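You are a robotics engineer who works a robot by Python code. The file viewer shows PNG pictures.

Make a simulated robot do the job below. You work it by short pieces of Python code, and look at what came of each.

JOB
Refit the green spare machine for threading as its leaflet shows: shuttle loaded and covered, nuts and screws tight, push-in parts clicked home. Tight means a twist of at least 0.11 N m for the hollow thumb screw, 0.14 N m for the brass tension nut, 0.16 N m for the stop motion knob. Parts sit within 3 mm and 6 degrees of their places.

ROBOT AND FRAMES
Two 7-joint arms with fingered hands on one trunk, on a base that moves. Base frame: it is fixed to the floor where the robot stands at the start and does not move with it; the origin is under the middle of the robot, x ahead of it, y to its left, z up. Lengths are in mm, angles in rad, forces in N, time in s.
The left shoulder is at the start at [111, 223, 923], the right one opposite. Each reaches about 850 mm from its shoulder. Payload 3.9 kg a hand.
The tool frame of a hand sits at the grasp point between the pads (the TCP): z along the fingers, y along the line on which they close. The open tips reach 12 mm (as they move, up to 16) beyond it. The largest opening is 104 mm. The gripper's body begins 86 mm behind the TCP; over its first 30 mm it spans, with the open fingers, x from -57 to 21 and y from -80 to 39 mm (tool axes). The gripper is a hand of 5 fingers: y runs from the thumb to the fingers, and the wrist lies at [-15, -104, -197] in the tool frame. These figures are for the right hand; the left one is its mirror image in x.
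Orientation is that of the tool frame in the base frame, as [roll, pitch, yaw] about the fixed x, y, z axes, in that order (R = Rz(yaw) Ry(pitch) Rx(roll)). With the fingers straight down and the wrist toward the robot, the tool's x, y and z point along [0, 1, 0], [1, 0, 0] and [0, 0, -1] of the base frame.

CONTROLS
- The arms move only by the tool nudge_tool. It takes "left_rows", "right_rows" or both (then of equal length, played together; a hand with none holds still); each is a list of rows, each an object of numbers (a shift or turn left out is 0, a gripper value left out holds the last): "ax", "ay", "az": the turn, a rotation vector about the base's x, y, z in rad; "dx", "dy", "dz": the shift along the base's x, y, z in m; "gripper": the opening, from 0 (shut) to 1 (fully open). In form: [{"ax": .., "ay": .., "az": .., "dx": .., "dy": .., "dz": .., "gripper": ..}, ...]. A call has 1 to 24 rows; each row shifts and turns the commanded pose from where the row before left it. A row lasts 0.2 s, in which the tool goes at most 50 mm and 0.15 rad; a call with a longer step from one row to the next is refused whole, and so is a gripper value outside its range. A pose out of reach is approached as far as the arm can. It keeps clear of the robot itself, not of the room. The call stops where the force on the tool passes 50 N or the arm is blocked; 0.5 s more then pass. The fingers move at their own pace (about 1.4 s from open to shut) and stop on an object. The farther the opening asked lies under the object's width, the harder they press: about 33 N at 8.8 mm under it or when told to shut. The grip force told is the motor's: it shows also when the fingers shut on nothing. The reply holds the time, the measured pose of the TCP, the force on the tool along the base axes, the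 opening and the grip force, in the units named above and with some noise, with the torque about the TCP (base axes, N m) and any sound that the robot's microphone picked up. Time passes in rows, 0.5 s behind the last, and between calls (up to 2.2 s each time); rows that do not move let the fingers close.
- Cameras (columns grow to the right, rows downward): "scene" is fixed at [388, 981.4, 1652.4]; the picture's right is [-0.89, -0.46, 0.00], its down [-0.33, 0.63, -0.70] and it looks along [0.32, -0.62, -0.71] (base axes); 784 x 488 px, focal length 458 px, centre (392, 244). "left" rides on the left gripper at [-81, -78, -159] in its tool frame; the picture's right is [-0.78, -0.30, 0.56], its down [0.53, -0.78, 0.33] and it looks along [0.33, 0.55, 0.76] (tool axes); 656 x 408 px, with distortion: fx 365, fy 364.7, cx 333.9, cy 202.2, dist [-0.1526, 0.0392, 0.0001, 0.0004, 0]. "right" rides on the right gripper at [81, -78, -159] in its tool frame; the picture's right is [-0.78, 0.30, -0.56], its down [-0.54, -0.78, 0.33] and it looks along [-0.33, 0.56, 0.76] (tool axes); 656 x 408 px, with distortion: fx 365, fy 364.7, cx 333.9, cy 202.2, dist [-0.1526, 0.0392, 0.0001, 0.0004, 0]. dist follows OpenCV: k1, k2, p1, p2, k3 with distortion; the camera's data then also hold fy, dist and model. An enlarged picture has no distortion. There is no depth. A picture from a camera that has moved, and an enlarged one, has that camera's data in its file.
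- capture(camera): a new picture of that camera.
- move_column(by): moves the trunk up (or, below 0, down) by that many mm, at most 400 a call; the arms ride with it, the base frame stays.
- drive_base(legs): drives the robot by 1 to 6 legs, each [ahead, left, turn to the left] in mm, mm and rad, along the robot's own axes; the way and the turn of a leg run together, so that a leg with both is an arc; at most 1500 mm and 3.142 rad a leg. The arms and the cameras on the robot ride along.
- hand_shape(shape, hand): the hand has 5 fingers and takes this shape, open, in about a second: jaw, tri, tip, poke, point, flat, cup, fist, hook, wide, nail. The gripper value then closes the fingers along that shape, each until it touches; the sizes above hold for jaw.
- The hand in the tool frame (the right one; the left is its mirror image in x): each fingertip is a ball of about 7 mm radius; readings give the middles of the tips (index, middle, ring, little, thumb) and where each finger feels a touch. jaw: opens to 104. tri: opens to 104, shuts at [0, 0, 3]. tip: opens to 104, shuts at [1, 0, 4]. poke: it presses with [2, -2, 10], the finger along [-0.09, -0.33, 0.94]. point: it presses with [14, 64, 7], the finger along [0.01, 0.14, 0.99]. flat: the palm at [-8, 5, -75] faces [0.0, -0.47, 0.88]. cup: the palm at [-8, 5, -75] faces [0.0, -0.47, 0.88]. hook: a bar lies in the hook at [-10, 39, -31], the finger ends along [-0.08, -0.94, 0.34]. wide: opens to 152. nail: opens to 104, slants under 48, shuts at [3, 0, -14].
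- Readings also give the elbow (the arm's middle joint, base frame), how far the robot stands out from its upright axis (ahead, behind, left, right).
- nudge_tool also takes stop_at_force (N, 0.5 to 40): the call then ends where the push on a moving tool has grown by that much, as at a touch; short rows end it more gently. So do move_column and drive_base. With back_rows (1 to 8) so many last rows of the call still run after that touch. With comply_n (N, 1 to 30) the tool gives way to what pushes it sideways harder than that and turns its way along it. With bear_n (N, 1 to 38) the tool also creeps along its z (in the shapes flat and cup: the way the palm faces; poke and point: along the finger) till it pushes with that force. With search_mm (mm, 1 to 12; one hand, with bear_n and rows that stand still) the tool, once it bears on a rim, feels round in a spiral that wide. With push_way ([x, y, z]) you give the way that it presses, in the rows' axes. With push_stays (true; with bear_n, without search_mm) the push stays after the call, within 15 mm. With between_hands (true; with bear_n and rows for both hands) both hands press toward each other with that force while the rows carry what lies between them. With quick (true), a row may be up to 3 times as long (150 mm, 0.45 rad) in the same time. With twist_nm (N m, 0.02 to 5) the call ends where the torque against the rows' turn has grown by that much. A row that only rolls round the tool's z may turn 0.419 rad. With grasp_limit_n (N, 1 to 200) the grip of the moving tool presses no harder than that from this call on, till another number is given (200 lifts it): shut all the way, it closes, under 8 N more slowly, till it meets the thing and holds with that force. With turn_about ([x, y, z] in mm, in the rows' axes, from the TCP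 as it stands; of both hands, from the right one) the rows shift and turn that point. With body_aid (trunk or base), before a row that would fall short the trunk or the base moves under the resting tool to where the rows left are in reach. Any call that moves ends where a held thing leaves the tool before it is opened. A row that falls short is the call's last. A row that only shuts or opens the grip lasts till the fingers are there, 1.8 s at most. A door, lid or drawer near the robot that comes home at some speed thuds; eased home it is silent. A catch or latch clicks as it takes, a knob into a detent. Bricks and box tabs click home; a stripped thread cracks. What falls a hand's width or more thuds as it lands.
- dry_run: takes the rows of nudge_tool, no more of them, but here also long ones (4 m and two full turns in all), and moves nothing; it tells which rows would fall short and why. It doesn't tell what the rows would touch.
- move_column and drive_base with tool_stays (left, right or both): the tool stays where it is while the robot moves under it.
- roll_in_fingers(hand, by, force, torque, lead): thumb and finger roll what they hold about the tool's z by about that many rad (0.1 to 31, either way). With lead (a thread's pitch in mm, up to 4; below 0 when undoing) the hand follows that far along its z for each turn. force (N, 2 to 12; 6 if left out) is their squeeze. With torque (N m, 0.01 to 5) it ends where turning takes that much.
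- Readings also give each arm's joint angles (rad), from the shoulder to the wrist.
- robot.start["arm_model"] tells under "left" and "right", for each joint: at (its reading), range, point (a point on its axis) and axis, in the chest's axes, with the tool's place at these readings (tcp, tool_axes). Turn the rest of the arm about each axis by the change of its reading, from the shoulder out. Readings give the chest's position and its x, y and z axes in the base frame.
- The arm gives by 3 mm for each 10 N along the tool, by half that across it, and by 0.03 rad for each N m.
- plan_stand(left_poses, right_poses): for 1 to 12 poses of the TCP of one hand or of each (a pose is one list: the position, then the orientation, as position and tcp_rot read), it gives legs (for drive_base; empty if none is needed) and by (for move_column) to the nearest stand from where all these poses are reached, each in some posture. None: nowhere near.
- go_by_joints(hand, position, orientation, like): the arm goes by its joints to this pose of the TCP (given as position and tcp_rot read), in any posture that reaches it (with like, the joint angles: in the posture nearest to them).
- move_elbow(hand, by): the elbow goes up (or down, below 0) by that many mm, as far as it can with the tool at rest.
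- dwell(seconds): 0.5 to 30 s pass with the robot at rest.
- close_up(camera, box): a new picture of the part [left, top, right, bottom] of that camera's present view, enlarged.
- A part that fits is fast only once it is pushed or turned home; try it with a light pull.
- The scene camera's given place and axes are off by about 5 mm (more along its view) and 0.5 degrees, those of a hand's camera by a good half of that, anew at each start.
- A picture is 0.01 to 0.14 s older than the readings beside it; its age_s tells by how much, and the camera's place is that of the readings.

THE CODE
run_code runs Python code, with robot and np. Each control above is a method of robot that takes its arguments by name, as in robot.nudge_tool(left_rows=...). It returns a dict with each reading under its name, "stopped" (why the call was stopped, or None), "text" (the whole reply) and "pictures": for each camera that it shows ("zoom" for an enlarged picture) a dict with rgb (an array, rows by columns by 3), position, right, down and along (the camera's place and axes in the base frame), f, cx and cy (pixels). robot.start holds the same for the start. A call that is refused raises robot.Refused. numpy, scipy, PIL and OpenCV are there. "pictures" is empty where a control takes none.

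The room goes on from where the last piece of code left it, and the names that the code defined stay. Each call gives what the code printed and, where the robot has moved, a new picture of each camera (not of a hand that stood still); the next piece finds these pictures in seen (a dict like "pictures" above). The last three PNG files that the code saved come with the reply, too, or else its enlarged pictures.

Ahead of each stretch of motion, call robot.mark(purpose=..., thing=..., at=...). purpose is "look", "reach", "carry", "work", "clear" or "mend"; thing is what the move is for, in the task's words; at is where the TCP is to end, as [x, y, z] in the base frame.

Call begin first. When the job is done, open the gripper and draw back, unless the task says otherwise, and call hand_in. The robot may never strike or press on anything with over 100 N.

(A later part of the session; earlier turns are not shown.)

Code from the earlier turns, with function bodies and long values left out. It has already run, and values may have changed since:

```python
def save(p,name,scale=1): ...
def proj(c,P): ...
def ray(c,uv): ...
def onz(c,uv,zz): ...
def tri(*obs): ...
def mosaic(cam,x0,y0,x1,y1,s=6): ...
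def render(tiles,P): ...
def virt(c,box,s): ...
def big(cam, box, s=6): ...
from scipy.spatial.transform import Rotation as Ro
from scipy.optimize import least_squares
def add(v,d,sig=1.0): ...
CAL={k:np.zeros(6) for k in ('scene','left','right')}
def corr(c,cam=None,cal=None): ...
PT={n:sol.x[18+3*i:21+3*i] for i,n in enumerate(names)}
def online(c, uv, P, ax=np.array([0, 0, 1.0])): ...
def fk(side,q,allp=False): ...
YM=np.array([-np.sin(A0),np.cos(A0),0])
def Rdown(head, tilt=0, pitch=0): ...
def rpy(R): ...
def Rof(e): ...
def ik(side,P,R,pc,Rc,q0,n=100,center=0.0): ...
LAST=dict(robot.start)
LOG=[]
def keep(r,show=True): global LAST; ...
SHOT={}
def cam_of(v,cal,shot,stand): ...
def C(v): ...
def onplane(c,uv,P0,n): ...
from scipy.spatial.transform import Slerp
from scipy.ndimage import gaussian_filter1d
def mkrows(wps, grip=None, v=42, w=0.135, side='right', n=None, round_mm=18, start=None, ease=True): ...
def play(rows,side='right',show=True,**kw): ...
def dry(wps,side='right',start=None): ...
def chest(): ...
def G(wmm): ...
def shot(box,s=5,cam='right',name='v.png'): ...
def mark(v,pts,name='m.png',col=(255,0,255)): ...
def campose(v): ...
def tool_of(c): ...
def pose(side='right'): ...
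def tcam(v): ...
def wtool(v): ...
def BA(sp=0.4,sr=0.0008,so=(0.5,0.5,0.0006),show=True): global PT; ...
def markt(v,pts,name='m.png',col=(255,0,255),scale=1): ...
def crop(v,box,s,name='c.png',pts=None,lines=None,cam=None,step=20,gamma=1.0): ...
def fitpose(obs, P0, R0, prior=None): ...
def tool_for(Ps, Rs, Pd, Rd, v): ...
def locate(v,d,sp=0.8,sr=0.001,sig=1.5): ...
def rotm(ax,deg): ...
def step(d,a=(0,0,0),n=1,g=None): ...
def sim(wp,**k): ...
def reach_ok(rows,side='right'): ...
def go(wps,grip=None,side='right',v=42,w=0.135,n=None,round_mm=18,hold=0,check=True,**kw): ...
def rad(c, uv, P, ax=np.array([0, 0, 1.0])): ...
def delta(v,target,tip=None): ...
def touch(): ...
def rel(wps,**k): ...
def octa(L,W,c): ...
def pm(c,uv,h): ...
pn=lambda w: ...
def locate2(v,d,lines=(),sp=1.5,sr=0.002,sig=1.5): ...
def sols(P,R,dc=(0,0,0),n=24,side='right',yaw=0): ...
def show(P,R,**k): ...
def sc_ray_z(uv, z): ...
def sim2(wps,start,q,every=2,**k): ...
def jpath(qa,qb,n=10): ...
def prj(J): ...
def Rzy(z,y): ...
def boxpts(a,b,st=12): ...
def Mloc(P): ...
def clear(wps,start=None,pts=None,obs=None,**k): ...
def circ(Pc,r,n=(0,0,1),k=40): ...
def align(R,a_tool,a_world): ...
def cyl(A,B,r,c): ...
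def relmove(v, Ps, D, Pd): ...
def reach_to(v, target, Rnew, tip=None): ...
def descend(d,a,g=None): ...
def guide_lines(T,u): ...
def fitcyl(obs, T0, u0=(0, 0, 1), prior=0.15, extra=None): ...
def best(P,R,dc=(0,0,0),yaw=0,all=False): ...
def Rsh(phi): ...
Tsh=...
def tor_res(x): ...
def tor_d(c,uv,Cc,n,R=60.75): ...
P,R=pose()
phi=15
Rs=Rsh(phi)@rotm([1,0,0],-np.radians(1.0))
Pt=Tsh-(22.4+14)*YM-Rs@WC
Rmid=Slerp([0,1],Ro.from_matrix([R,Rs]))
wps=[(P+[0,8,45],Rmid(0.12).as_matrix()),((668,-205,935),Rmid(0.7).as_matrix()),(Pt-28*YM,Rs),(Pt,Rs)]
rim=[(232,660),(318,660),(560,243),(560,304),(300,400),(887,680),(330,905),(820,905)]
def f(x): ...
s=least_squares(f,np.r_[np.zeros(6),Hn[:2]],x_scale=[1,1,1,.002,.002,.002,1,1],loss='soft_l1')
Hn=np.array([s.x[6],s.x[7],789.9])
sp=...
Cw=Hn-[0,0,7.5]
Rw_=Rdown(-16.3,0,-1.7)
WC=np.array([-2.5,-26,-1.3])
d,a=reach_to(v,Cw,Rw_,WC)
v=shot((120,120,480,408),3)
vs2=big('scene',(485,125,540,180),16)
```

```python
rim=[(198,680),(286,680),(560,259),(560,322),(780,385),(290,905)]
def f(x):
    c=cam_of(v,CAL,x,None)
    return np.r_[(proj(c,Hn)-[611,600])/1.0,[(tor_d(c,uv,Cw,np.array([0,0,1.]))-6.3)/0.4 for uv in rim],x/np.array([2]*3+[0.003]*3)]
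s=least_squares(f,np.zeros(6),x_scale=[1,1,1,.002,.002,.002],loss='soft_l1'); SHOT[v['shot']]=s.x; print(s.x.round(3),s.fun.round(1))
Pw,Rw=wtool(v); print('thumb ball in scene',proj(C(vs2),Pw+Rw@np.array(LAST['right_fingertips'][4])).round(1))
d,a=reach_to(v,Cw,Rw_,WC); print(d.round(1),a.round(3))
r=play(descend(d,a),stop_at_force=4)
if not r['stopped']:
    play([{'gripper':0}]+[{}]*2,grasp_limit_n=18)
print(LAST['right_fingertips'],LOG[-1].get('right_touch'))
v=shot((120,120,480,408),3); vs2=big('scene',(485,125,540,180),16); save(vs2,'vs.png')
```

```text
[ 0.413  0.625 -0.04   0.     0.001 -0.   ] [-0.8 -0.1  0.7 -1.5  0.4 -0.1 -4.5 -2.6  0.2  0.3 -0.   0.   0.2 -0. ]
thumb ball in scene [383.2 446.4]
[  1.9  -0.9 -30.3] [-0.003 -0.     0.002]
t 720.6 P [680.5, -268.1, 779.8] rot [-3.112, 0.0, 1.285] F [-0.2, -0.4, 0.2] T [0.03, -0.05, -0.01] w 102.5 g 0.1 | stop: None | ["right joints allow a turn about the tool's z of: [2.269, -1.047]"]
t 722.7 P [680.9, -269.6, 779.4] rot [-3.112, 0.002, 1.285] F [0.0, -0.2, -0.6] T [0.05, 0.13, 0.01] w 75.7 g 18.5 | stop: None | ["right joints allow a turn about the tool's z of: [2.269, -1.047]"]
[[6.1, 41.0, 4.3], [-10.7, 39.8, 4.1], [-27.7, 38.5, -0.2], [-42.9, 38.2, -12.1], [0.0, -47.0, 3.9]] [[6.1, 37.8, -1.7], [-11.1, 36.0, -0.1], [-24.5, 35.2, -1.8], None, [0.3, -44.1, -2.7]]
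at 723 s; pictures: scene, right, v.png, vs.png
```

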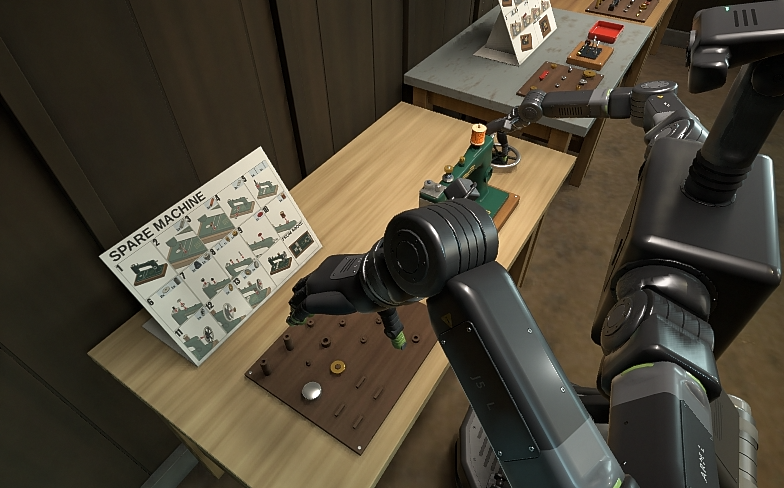

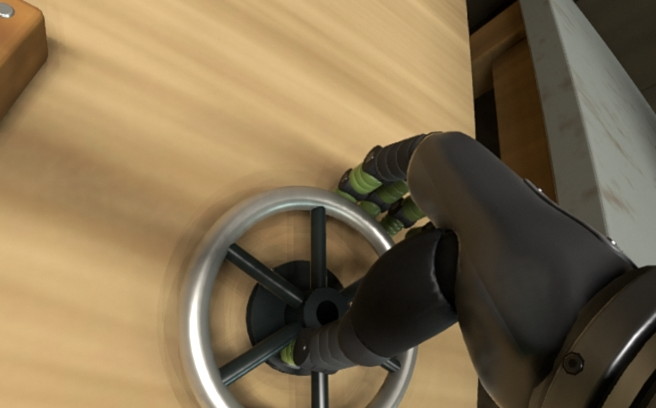

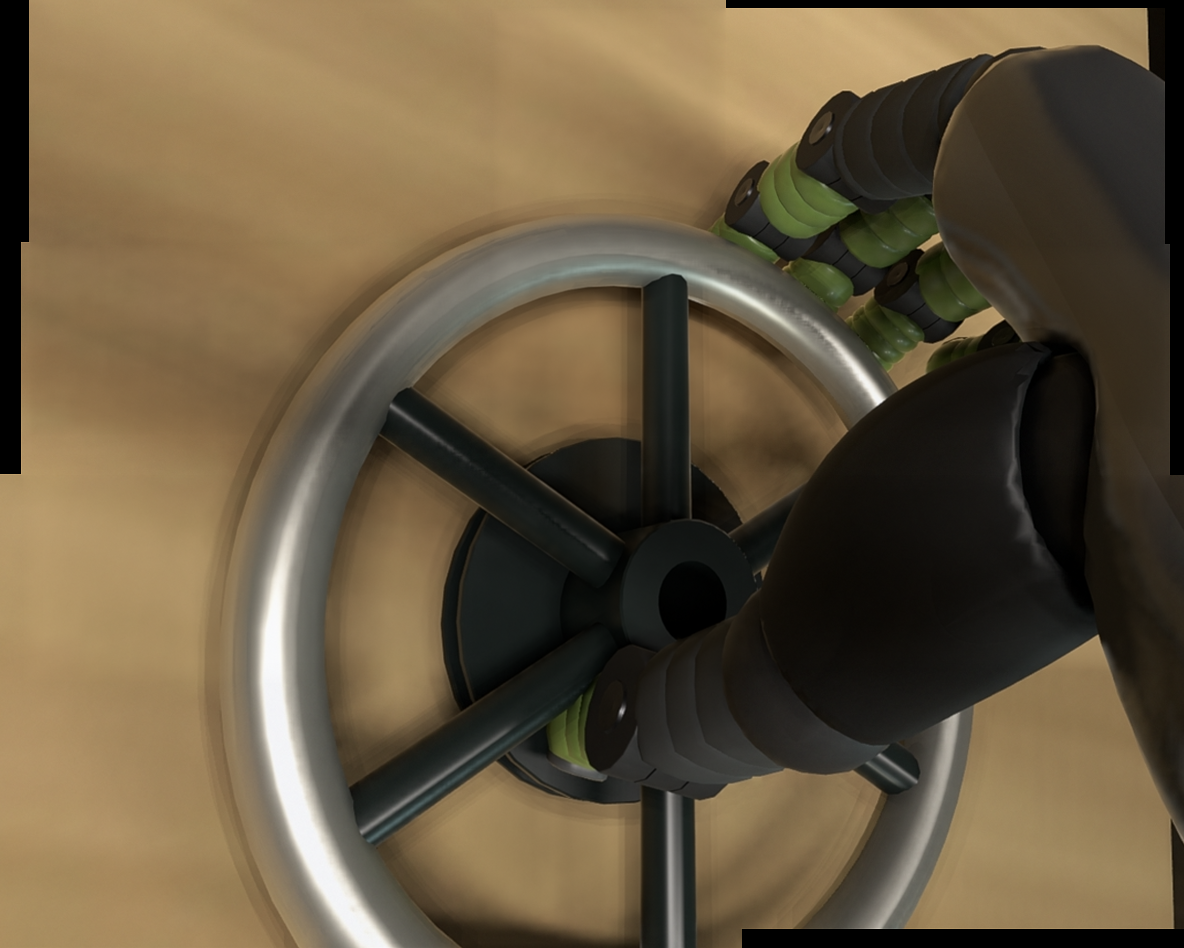

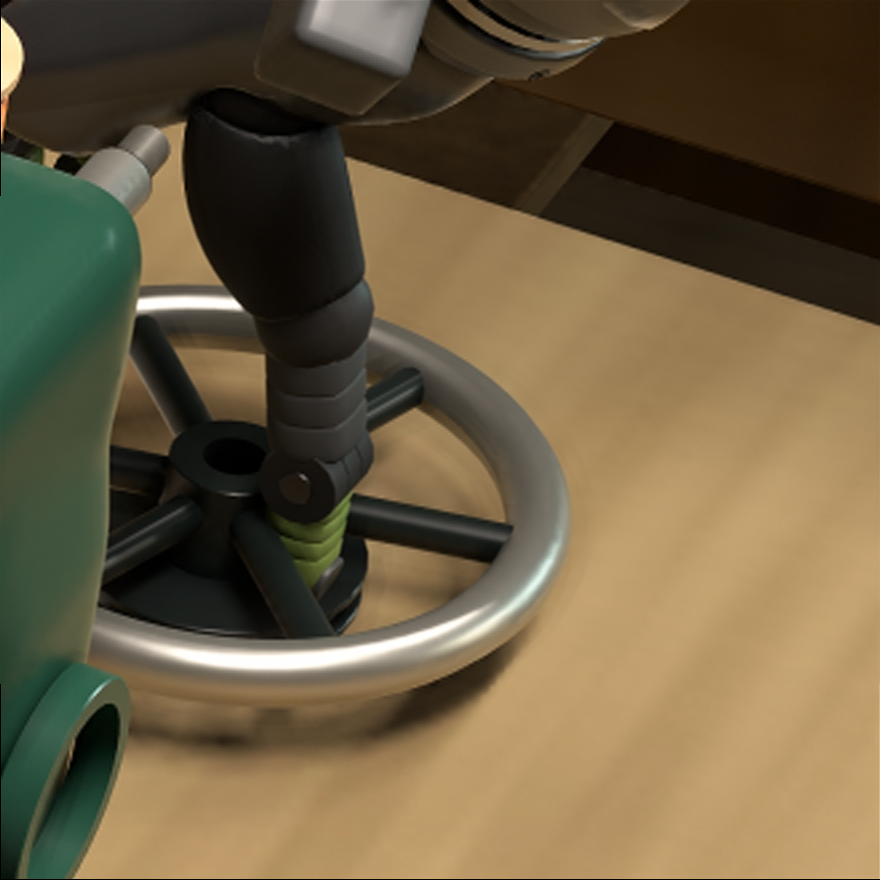

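```python
robot.mark(purpose='carry',thing='handwheel',at=[670,-80,958])
play(step([0,0,9],n=3)+[{}]*2); print(LAST.get('right_mean force'),LAST['right_fingertips'],LOG[-1].get('right_touch'))
v=shot((120,120,480,408),3); vs2=big('scene',(485,125,540,180),16); save(vs2,'vs.png')
```

```text
t 723.9 P [680.8, -268.7, 787.6] rot [-3.114, 0.003, 1.29] F [-0.2, -1.0, -6.1] T [0.02, -0.12, -0.02] w 66.4 g 18.2 | stop: None | ["right joints allow a turn about the tool's z of: [2.269, -1.047]"]
[0.09, -0.6, -5.46] [[6.8, 39.2, 4.6], [-10.9, 34.2, 3.1], [-27.1, 34.2, -0.2], [-42.3, 36.6, -12.6], [0.3, -44.3, 3.1]] [[7.5, 38.4, -8.6], [-10.5, 37.5, -7.1], [-26.1, 35.7, -7.5], None, [1.3, -41.8, -2.7]]
at 724 s; pictures: scene, right, v.png, vs.png
```

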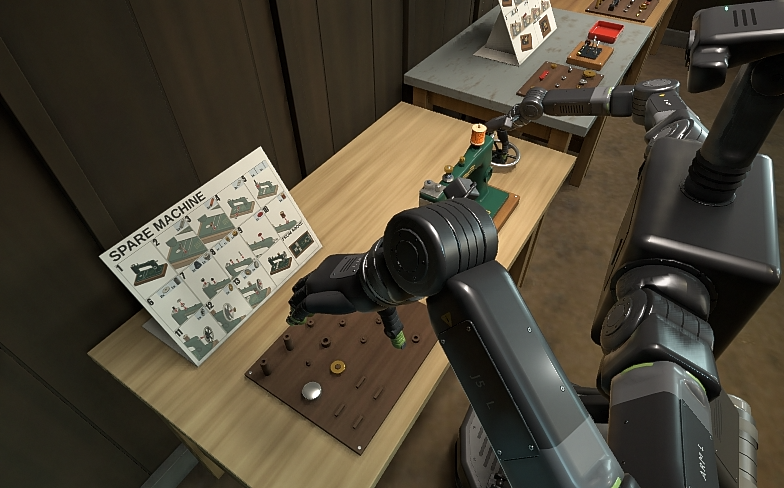

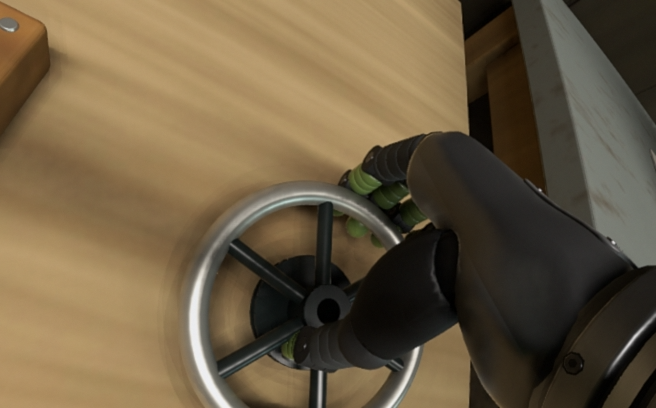

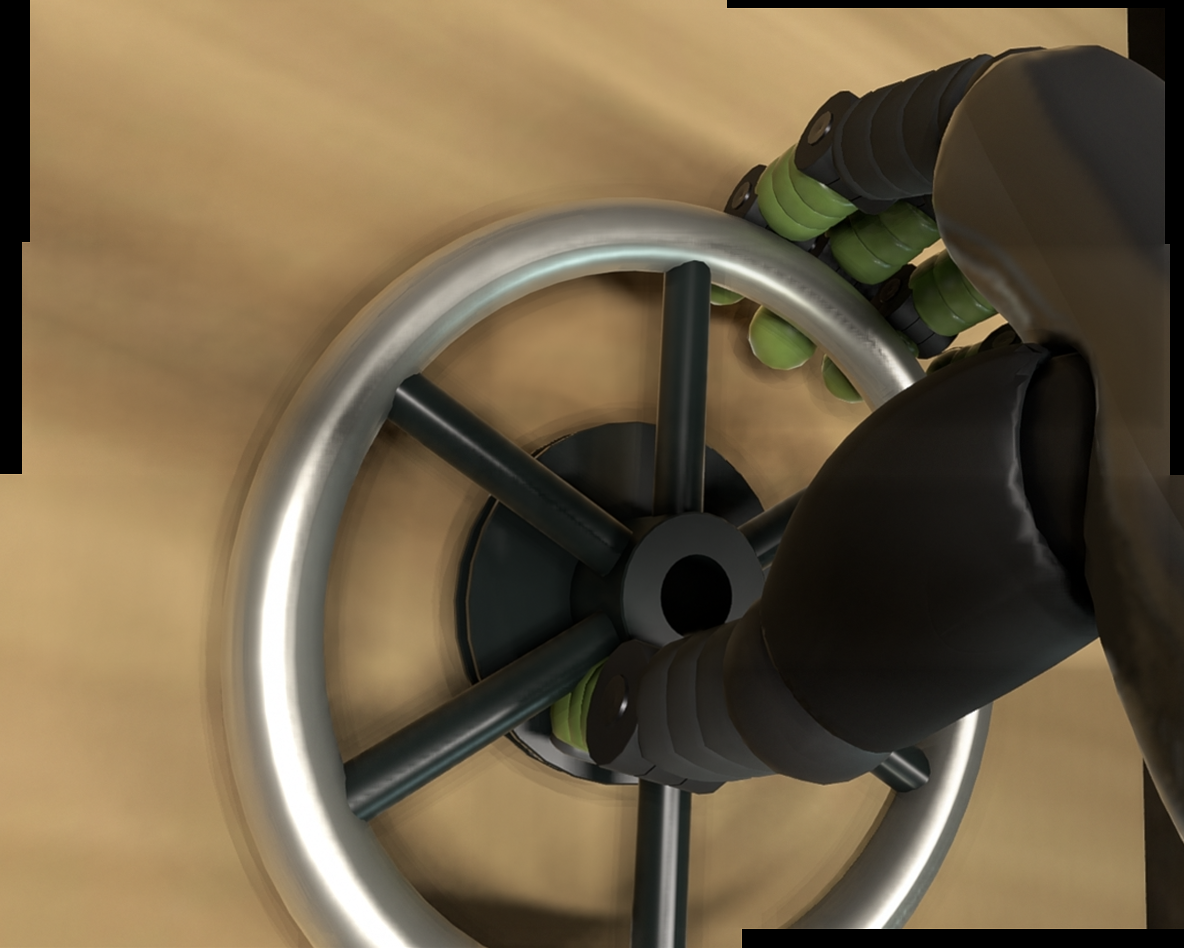

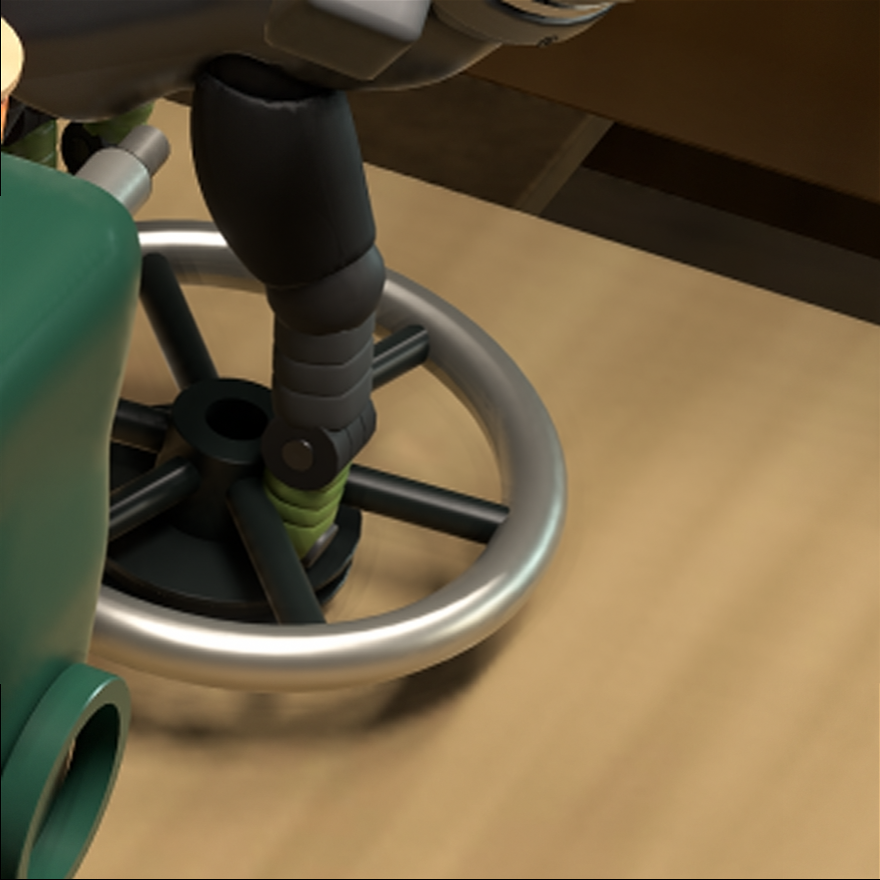

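```python
P,R=pose(); v2=shot((120,120,480,408),3,name=None)
print('change between two pictures',np.abs(v2['rgb'].astype(float)-v['rgb']).mean() if v2['rgb'].shape==v['rgb'].shape else 'shape')
WC=np.array([-3.0,-24,-4.0])
def wpath(phi,tilt=5):
    Rs=Rsh(phi)@rotm([1,0,0],np.radians(tilt)); Pt=Tsh-(22.4+16)*YM-Rs@WC; Rm=Slerp([0,1],Ro.from_matrix([R,Rs]))
    return [(P+[0,3,50],Rm(0.06).as_matrix()),(np.array([Pt[0]+5,-205,Pt[2]-15]),Rm(0.7).as_matrix()),(Pt-25*YM,Rs),(Pt,Rs)],Rs,Pt
for phi in (50,70,90):
    wps,Rs,Pt=wpath(phi); print('phi',phi,Pt.round())
    sim2(wps+[(Pt+62*YM,Rs)],(P,R),np.array(LAST['right_joint angles']),every=3); dry(wps+[(Pt+62*YM,Rs)])
    for h in (0,62):
        o=best(Pt+h*YM,Rs,all=True); print('   best',[(round(m,2),q.round(2).tolist()) for m,q,el in o[:2]])
```

```text
change between two pictures 2.910437633044437
phi 50 [ 655. -134.  944.]
[ 681. -268.  804.] [ 0.64  1.37 -0.84  1.35  1.29 -0.71  0.32] 0.0 [ 295. -217. 1089.]
[ 676. -251.  860.] [ 0.74  1.38 -0.76  1.25  1.62 -0.98  0.24] 0.0 [ 299. -217. 1097.]
[ 668. -229.  893.] [ 0.8   1.33 -0.7   1.08  1.86 -1.22  0.29] 0.0 [ 311. -214. 1092.]
[ 661. -206.  926.] [ 0.79  1.31 -0.66  0.97  2.1  -1.39  0.43] 0.0 [ 316. -212. 1086.]
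[ 655. -172.  940.] [ 0.6   1.33 -0.62  1.01  2.44 -1.38  0.59] 0.0 [ 300. -214. 1080.]
[659. -88. 944.] [ 0.41  1.42 -0.6   1.36  2.64 -1.08  0.7 ] 0.0 [ 276. -221. 1096.]
every row is in reach
right fingertips at the last pose, as now bent (base frame): [[692.0, -72.0, 920.0], [675.0, -71.0, 912.0], [662.0, -73.0, 902.0], [651.0, -84.0, 889.0], [633.0, -68.0, 979.0]]
   best [(np.float64(0.62), [0.23, 1.19, -0.05, 1.18, -0.89, 1.39, -2.31]), (np.float64(0.44), [0.27, 0.99, 0.23, 1.18, 1.95, -1.57, 0.94])]
   best [(np.float64(0.77), [0.12, 1.14, 0.03, 1.42, -0.96, 1.24, -2.17]), (np.float64(0.58), [0.17, 0.95, 0.23, 1.42, 1.92, -1.43, 1.08])]
phi 70 [ 648. -133.  939.]
[ 681. -268.  804.] [ 0.65  1.37 -0.84  1.35  1.29 -0.72  0.32] 0.0 [ 295. -216. 1088.]
[ 675. -252.  857.] [ 0.78  1.35 -0.77  1.25  1.52 -1.05  0.32] 0.0 [ 307. -215. 1093.]
[ 665. -232.  886.] [ 0.88  1.28 -0.73  1.07  1.68 -1.34  0.43] 0.0 [ 327. -209. 1087.]
[ 656. -211.  915.] [ 0.92  1.24 -0.7   0.92  1.84 -1.55  0.59] 0.0 [ 339. -205. 1083.]
[ 650. -181.  932.] [ 0.82  1.25 -0.65  0.9   2.1  -1.61  0.84] 0.0 [ 331. -206. 1075.]
[ 650. -120.  939.] [ 0.58  1.33 -0.6   1.17  2.38 -1.42  1.07] 0.0 [ 298. -214. 1078.]
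every row is in reach
right fingertips at the last pose, as now bent (base frame): [[674.0, -70.0, 905.0], [656.0, -69.0, 904.0], [640.0, -71.0, 898.0], [625.0, -81.0, 890.0], [639.0, -68.0, 981.0]]
   best [(np.float64(0.53), [0.57, 1.3, -0.55, 1.11, -0.8, 1.48, -2.08]), (np.float64(0.36), [0.41, 1.12, -0.07, 1.11, 2.03, -1.65, 1.18])]
   best [(np.float64(0.7), [0.42, 1.31, -0.43, 1.36, -0.82, 1.31, -1.95]), (np.float64(0.51), [0.29, 1.1, -0.02, 1.36, 2.02, -1.5, 1.33])]
phi 90 [ 640. -133.  937.]
[ 681. -268.  804.] [ 0.65  1.36 -0.84  1.35  1.28 -0.73  0.33] 0.0 [ 296. -216. 1088.]
[ 673. -253.  855.] [ 0.82  1.32 -0.78  1.25  1.43 -1.12  0.39] 0.0 [ 315. -213. 1089.]
[ 662. -234.  882.] [ 0.95  1.23 -0.75  1.05  1.53 -1.45  0.52] 0.0 [ 343. -203. 1083.]
[ 651. -215.  908.] [ 1.04  1.17 -0.74  0.85  1.63 -1.7   0.69] 0.0 [ 365. -195. 1082.]
[ 643. -190.  926.] [ 1.02  1.14 -0.69  0.75  1.8  -1.85  0.95] 0.0 [ 370. -191. 1076.]
[ 639. -154.  936.] [ 0.81  1.18 -0.6   0.86  2.11 -1.83  1.3 ] 0.0 [ 344. -198. 1061.]
[646. -71. 937.] [ 0.63  1.25 -0.57  1.26  2.23 -1.57  1.51] 0.0 [ 316. -206. 1061.]
every row is in reach
right fingertips at the last pose, as now bent (base frame): [[654.0, -68.0, 899.0], [635.0, -67.0, 904.0], [619.0, -69.0, 904.0], [602.0, -79.0, 901.0], [646.0, -69.0, 982.0]]
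   best [(np.float64(0.34), [0.98, 1.28, -1.02, 0.99, -0.78, 1.67, -1.85]), (np.float64(0.33), [0.94, 1.28, -0.96, 0.99, -0.81, 1.68, -1.84])]
   best [(np.float64(0.51), [0.86, 1.32, -0.91, 1.25, -0.78, 1.5, -1.7]), (np.float64(0.5), [0.8, 1.3, -0.84, 1.25, -0.81, 1.51, -1.69])]
at 724 s; pictures: scene, 2710_zoom.png, 2711_zoom.png, 2712_zoom.png
```

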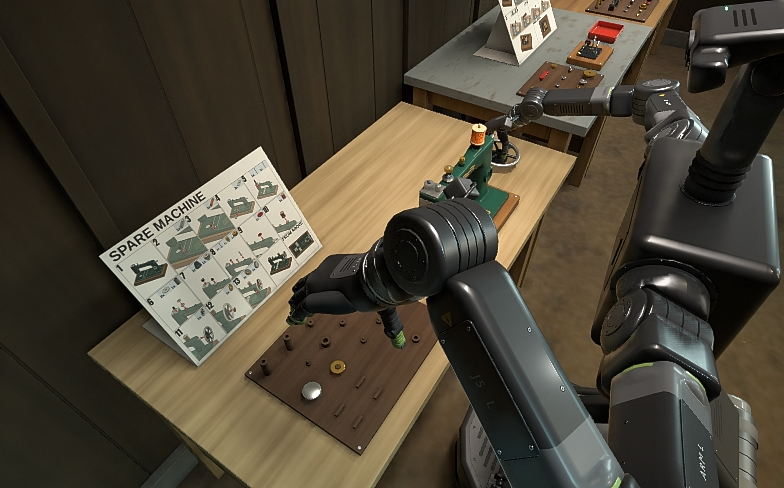

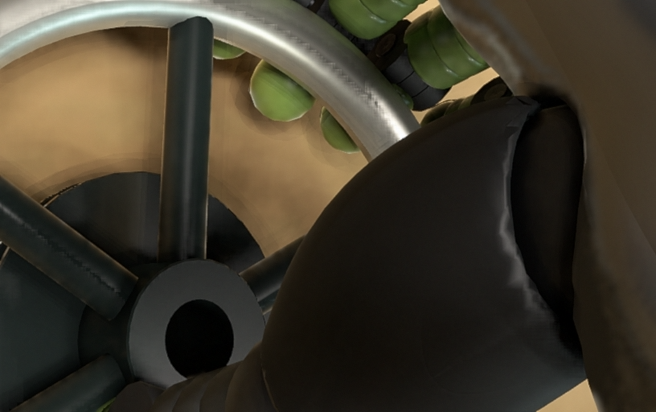

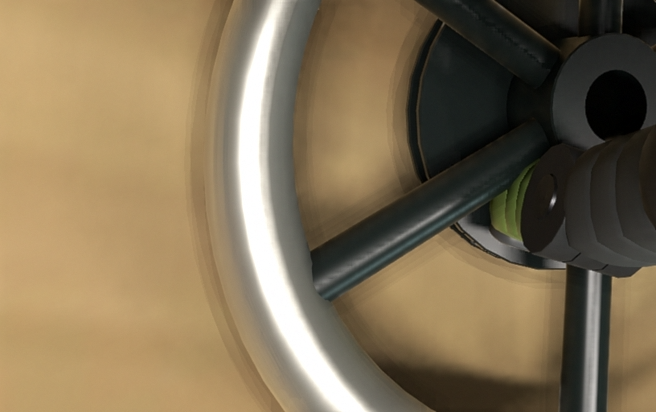

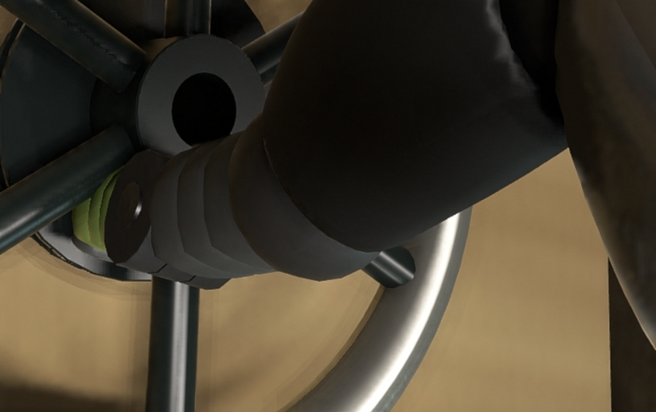

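```python
def edge(v,uv,n,w=7):
    # strongest edge along the normal n near uv
    from scipy.ndimage import map_coordinates
    n=np.array(n,float); n/=np.linalg.norm(n); t=np.array([-n[1],n[0]]); s=np.arange(-w,w+.01,.25); im=v['rgb'].astype(float)
    pr=np.mean([[map_coordinates(im[...,k],[uv[1]+s*n[1]+j*t[1],uv[0]+s*n[0]+j*t[0]],order=1) for k in range(3)] for j in (-2,0,2)],0)
    g=np.linalg.norm(np.gradient(gaussian_filter1d(pr,3,axis=1),axis=1),axis=0); return np.array(uv)+s[g.argmax()]*n
def fitwheel(v,hub_uv,rim,C0,n0,extra=None,hubrim=()):
    # n: from the hub face toward the pulley
    c=C(v); n0=np.array(n0,float); e1=np.cross(n0,[0.3,0.5,0.8]); e1/=np.linalg.norm(e1); e2=np.cross(n0,e1)
    def un(x): n=n0+x[3]*e1+x[4]*e2; return x[:3],n/np.linalg.norm(n)
    def f(x):
        Cc,n=un(x); r=list((proj(c,Cc-7.5*n)-hub_uv)/1.0)+[(tor_d(c,uv,Cc,n)-6.3)/0.3 for uv in rim]
        if extra: r+=list(extra(Cc,n))
        return np.array(r)
    s=least_squares(f,np.r_[C0,0,0],x_scale=[1,1,1,.02,.02],loss='soft_l1'); Cc,n=un(s.x); Pw,Rw=wtool(v)
    print('C',Cc.round(1),'n',n.round(3),'| tool',(Rw.T@(Cc-Pw)).round(1),(Rw.T@n).round(3),'res',s.fun.round(1)); return Cc,n
def wheel_lines(Cc,n): return [circ(Cc,60.75,n),circ(Cc-7.5*n,6.5,n),circ(Cc-7.5*n,13,n),circ(Cc+14*n,30,n),circ(Cc+22.4*n,30,n),circ(Cc+22.4*n,6.5,n)]
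rim=[(225,660),(324,650),(620,198),(620,271),(330,340),(385,415),(800,245),(790,322),(990,720),(295,905),(945,905)]
Cc,n=fitwheel(v,(696,595),rim,Cw+[0,0,10],(0,0,-1),extra=lambda Cc,n:(proj(C(vs2),Cc-7.5*n)-[238,419])/6)
crop(v,(200,170,1020,940),1,'c1.png',lines=wheel_lines(Cc,n),step=100);
```

```text
C [ 656.  -263.1  792.5] n [ 0.084 -0.081 -0.993] | tool [ -1.4 -25.6  -4. ] [-0.053  0.128  0.99 ] res [ 0.1 -0.5 -0.9  0.1 -0.1  0.2  1.8 -0.9  1.2  0.4 -1.9 -1.7  9.7 -1.2 -1.3]
at 724 s; pictures: c1.png
```

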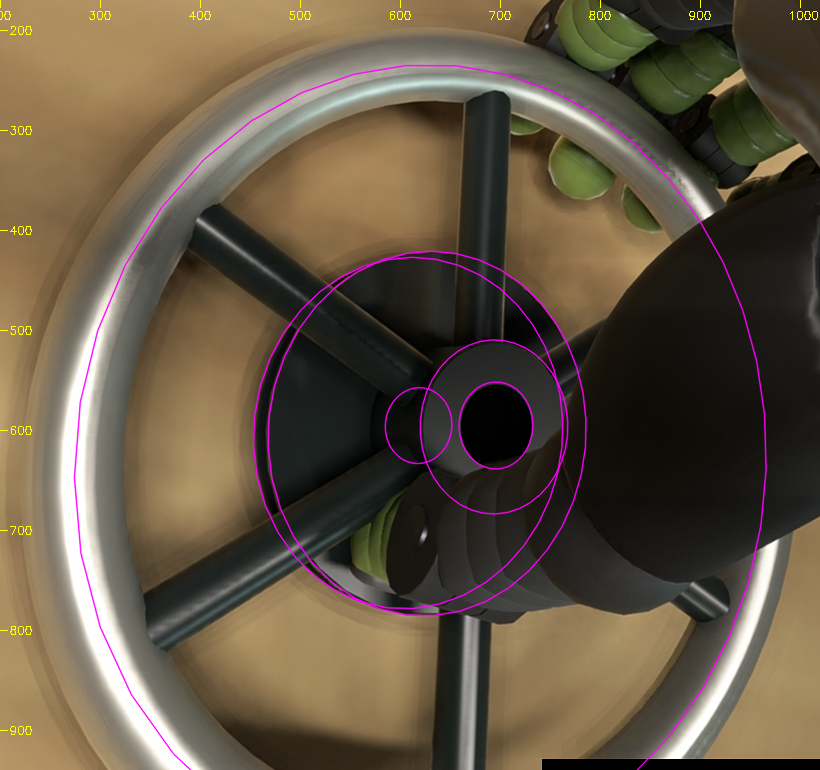

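```python
WC=np.array([-1.4,-25.6,-4.0]); nT=np.array([-0.053,0.128,0.99]); nT/=np.linalg.norm(nT)
P,R=pose(); Rs=align(Rsh(70),nT,YM); Pt=Tsh-(22.4+16)*YM-Rs@WC; Rm=Slerp([0,1],Ro.from_matrix([R,Rs])); print(Pt.round(1))
wps=[(P+[0,3,42],Rm(0.08).as_matrix()),(np.array([662,-232,872.]),Rm(0.55).as_matrix())]
go(wps,v=30,w=0.11,hold=2); print(LAST.get('right_mean force'),LAST['right_fingertips'],LOG[-1].get('right_touch'))
v=shot((120,120,480,408),3); vs2=big('scene',(475,95,545,170),12); save(vs2,'vs.png')
```

```text
[ 647.8 -130.1  938. ]
t 727.5 P [662.0, -233.0, 872.7] rot [-2.271, -0.504, 0.596] F [0.3, 0.0, -5.6] T [-0.01, -0.14, 0.03] w 66.2 g 17.4 | stop: None | ["right joints allow a turn about the tool's z of: [0.873, -0.524]"]
  err [-0.9  1.2  0.6] [-0.001  0.004  0.005] q [0.963, 1.131, -0.689, 0.688, 1.749, -1.548, 0.337] elb [365.7, -189.1, 1067.3]
[0.06, 0.28, -5.89] [[6.0, 39.7, 2.8], [-10.7, 33.8, 4.2], [-28.5, 33.8, -0.4], [-42.3, 36.6, -12.6], [0.5, -42.9, 3.9]] [[5.7, 40.6, -12.5], [-9.3, 38.6, -8.3], [-26.5, 36.3, -10.1], None, [0.7, -40.2, -1.2]]
at 727 s; pictures: scene, right, v.png, vs.png
```

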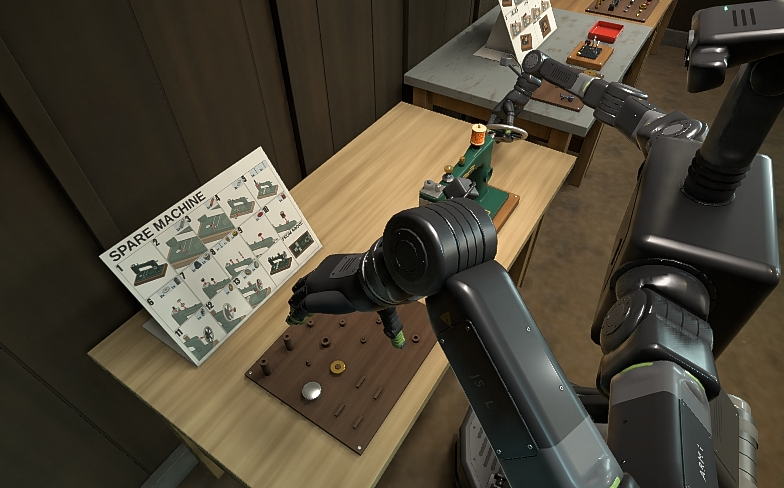

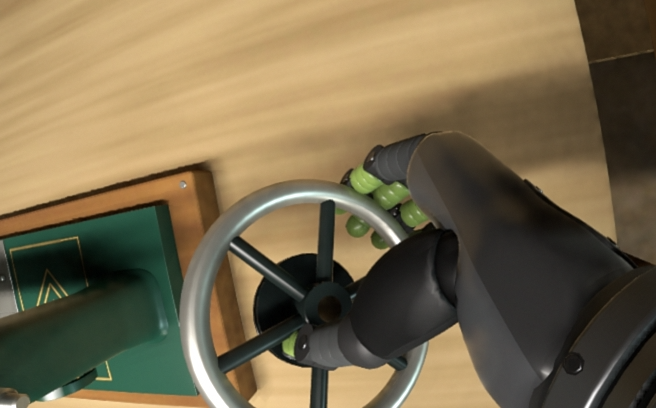

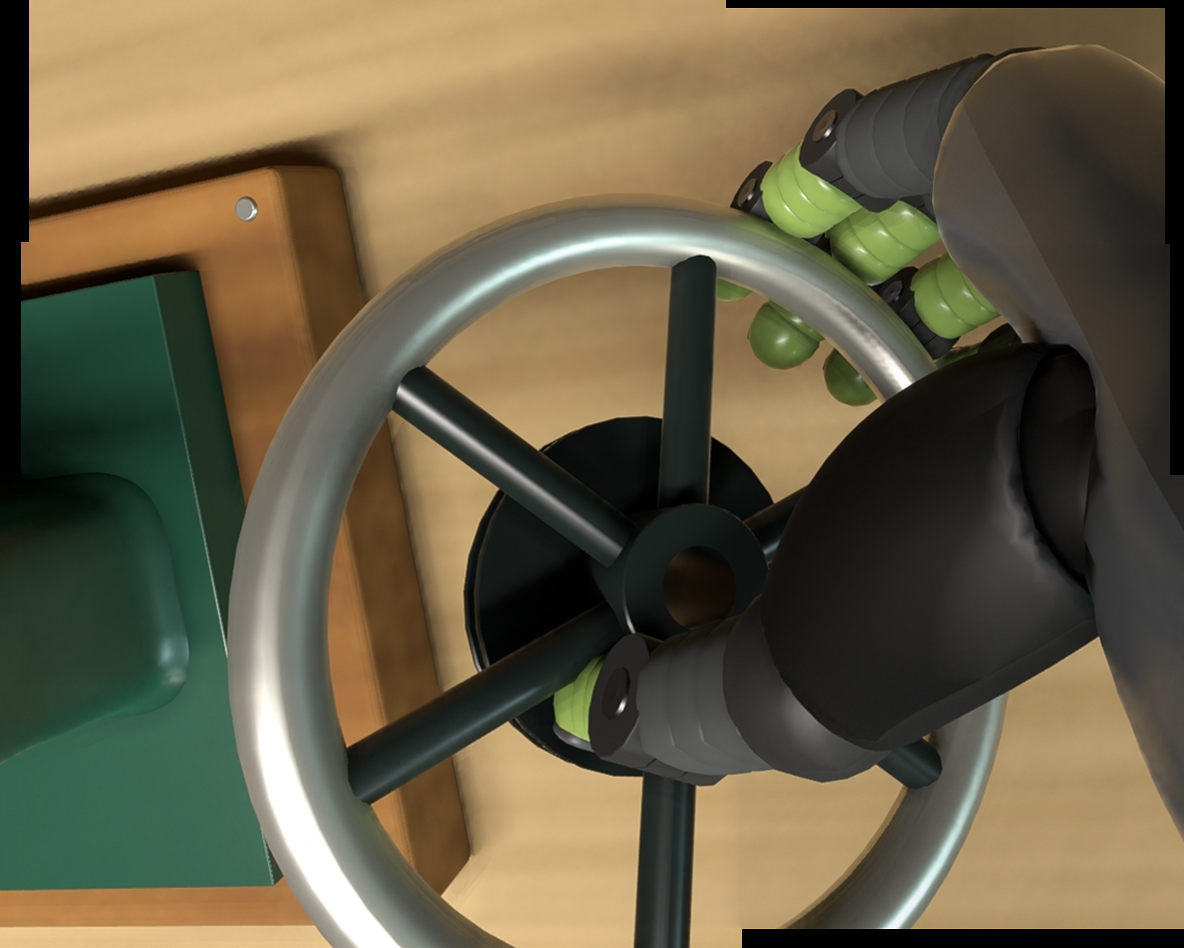

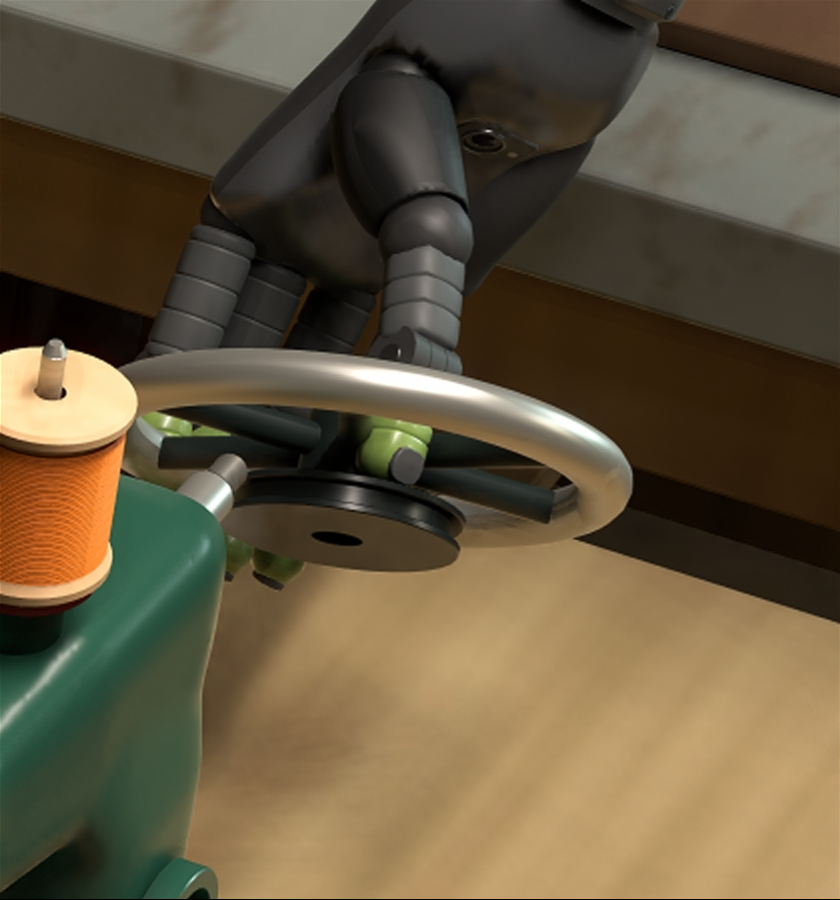

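```python
Pw,Rw=wtool(v)
rim=[(228,660),(328,660),(620,193),(620,266),(318,360),(385,412),(800,243),(790,318),(1004,715),(290,900)]
Cc,n=fitwheel(v,(699,588),rim,Pw+Rw@WC,Rw@nT,extra=lambda Cc,n:(proj(C(vs2),Cc+22.4*n)-[337,539])/6)
WC=Rw.T@(Cc-Pw); nT=Rw.T@n
P,R=pose(); Rs=align(Rsh(70),nT,YM); Pt=Tsh-(22.4+16)*YM-Rs@WC; Rm=Slerp([0,1],Ro.from_matrix([R,Rs])); print(Pt.round(1))
wps=[(Pt-45*YM-[0,0,10],Rm(0.8).as_matrix()),(Pt-12*YM,Rs),(Pt,Rs)]
sim2(wps+[(Pt+62*YM,Rs)],(P,R),np.array(LAST['right_joint angles']),every=2); dry(wps+[(Pt+62*YM,Rs)])
```

```text
C [ 644.5 -227.4  891.6] n [-0.15   0.726 -0.671] | tool [ -1.2 -24.9  -5.1] [-0.077  0.113  0.991] res [ 0.3 -0.2 -1.2  0.6  1.  -0.7 -0.5 -0.7 -0.   0.9  0.4  0.8 -0.9 -1.2]
[ 647.6 -129.4  938.6]
[ 660. -227.  877.] [ 0.95  1.13 -0.68  0.7   1.78 -1.57  0.38] 0.0 [ 366. -191. 1066.]
[ 654. -207.  896.] [ 0.91  1.14 -0.64  0.69  1.9  -1.65  0.54] 0.0 [ 361. -192. 1063.]
[ 647. -186.  917.] [ 0.78  1.18 -0.57  0.77  2.1  -1.68  0.76] 0.0 [ 342. -197. 1057.]
[ 646. -151.  935.] [ 0.55  1.24 -0.49  0.97  2.37 -1.57  0.99] 0.0 [ 310. -206. 1055.]
[652. -84. 939.] [ 0.38  1.3  -0.45  1.28  2.48 -1.32  1.1 ] 0.0 [ 287. -212. 1063.]
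every row is in reach
right fingertips at the last pose, as now bent (base frame): [[674.0, -65.0, 904.0], [657.0, -61.0, 904.0], [640.0, -62.0, 897.0], [626.0, -71.0, 888.0], [639.0, -69.0, 979.0]]
at 727 s; pictures: scene
```

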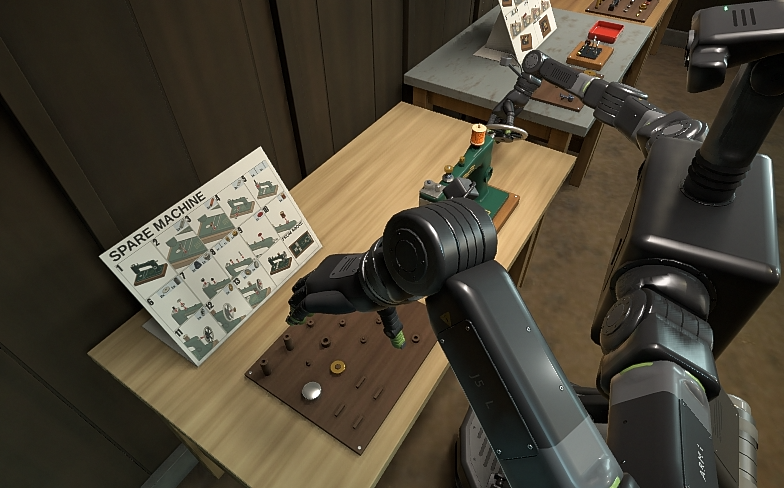

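```python
go(wps,v=28,w=0.11,hold=2); print(LAST.get('right_mean force'),LAST['right_fingertips'],LOG[-1].get('right_touch'))
v=shot((0,100,480,408),3); mark(v,{k:PT[k] for k in ['sh','ptop','gtop','stud','gbr','gbl','bbr','sbr','dr','df','dl','gfr','ring']})
vs2=big('scene',(470,105,535,170),14); save(vs2,'vs.png')
```

```text
t 730.6 P [649.1, -132.0, 938.7] rot [-1.429, -0.342, -0.18] F [0.2, -0.2, -5.9] T [0.04, -0.09, -0.01] w 65.3 g 17.7 | stop: None | ["right joints allow a turn about the tool's z of: [0.524, -2.094]"]
  err [-0.2 -1.   1.5] [0.002 0.003 0.001] q [0.51, 1.272, -0.515, 1.056, 2.461, -1.496, 1.031] elb [299.8, -207.3, 1060.6]
[0.28, 0.1, -5.52] [[6.2, 40.6, 3.1], [-10.7, 33.8, 4.2], [-27.0, 34.2, -0.1], [-42.3, 36.6, -12.6], [-0.3, -42.2, 3.5]] [[6.3, 42.1, -12.1], [-9.5, 41.4, -11.7], [-26.0, 37.3, -11.3], None, [0.2, -39.9, -1.0]]
sh [1052.3  678.7]; ptop [607.2 983.3]; gtop [738.2 794.1]; stud [675.1 821.7]; gbr [1061.1  235.6]; gbl [964.8 330.5]; bbr [1165.7   67.2]; dr [1163.5  399.6]; df [1193.9  502.8]; dl [1087.8  440. ]; gfr [1312.9  530.2]; ring [1191.1  586.7];
at 731 s; pictures: scene, right, v.png, m.png, vs.png
```

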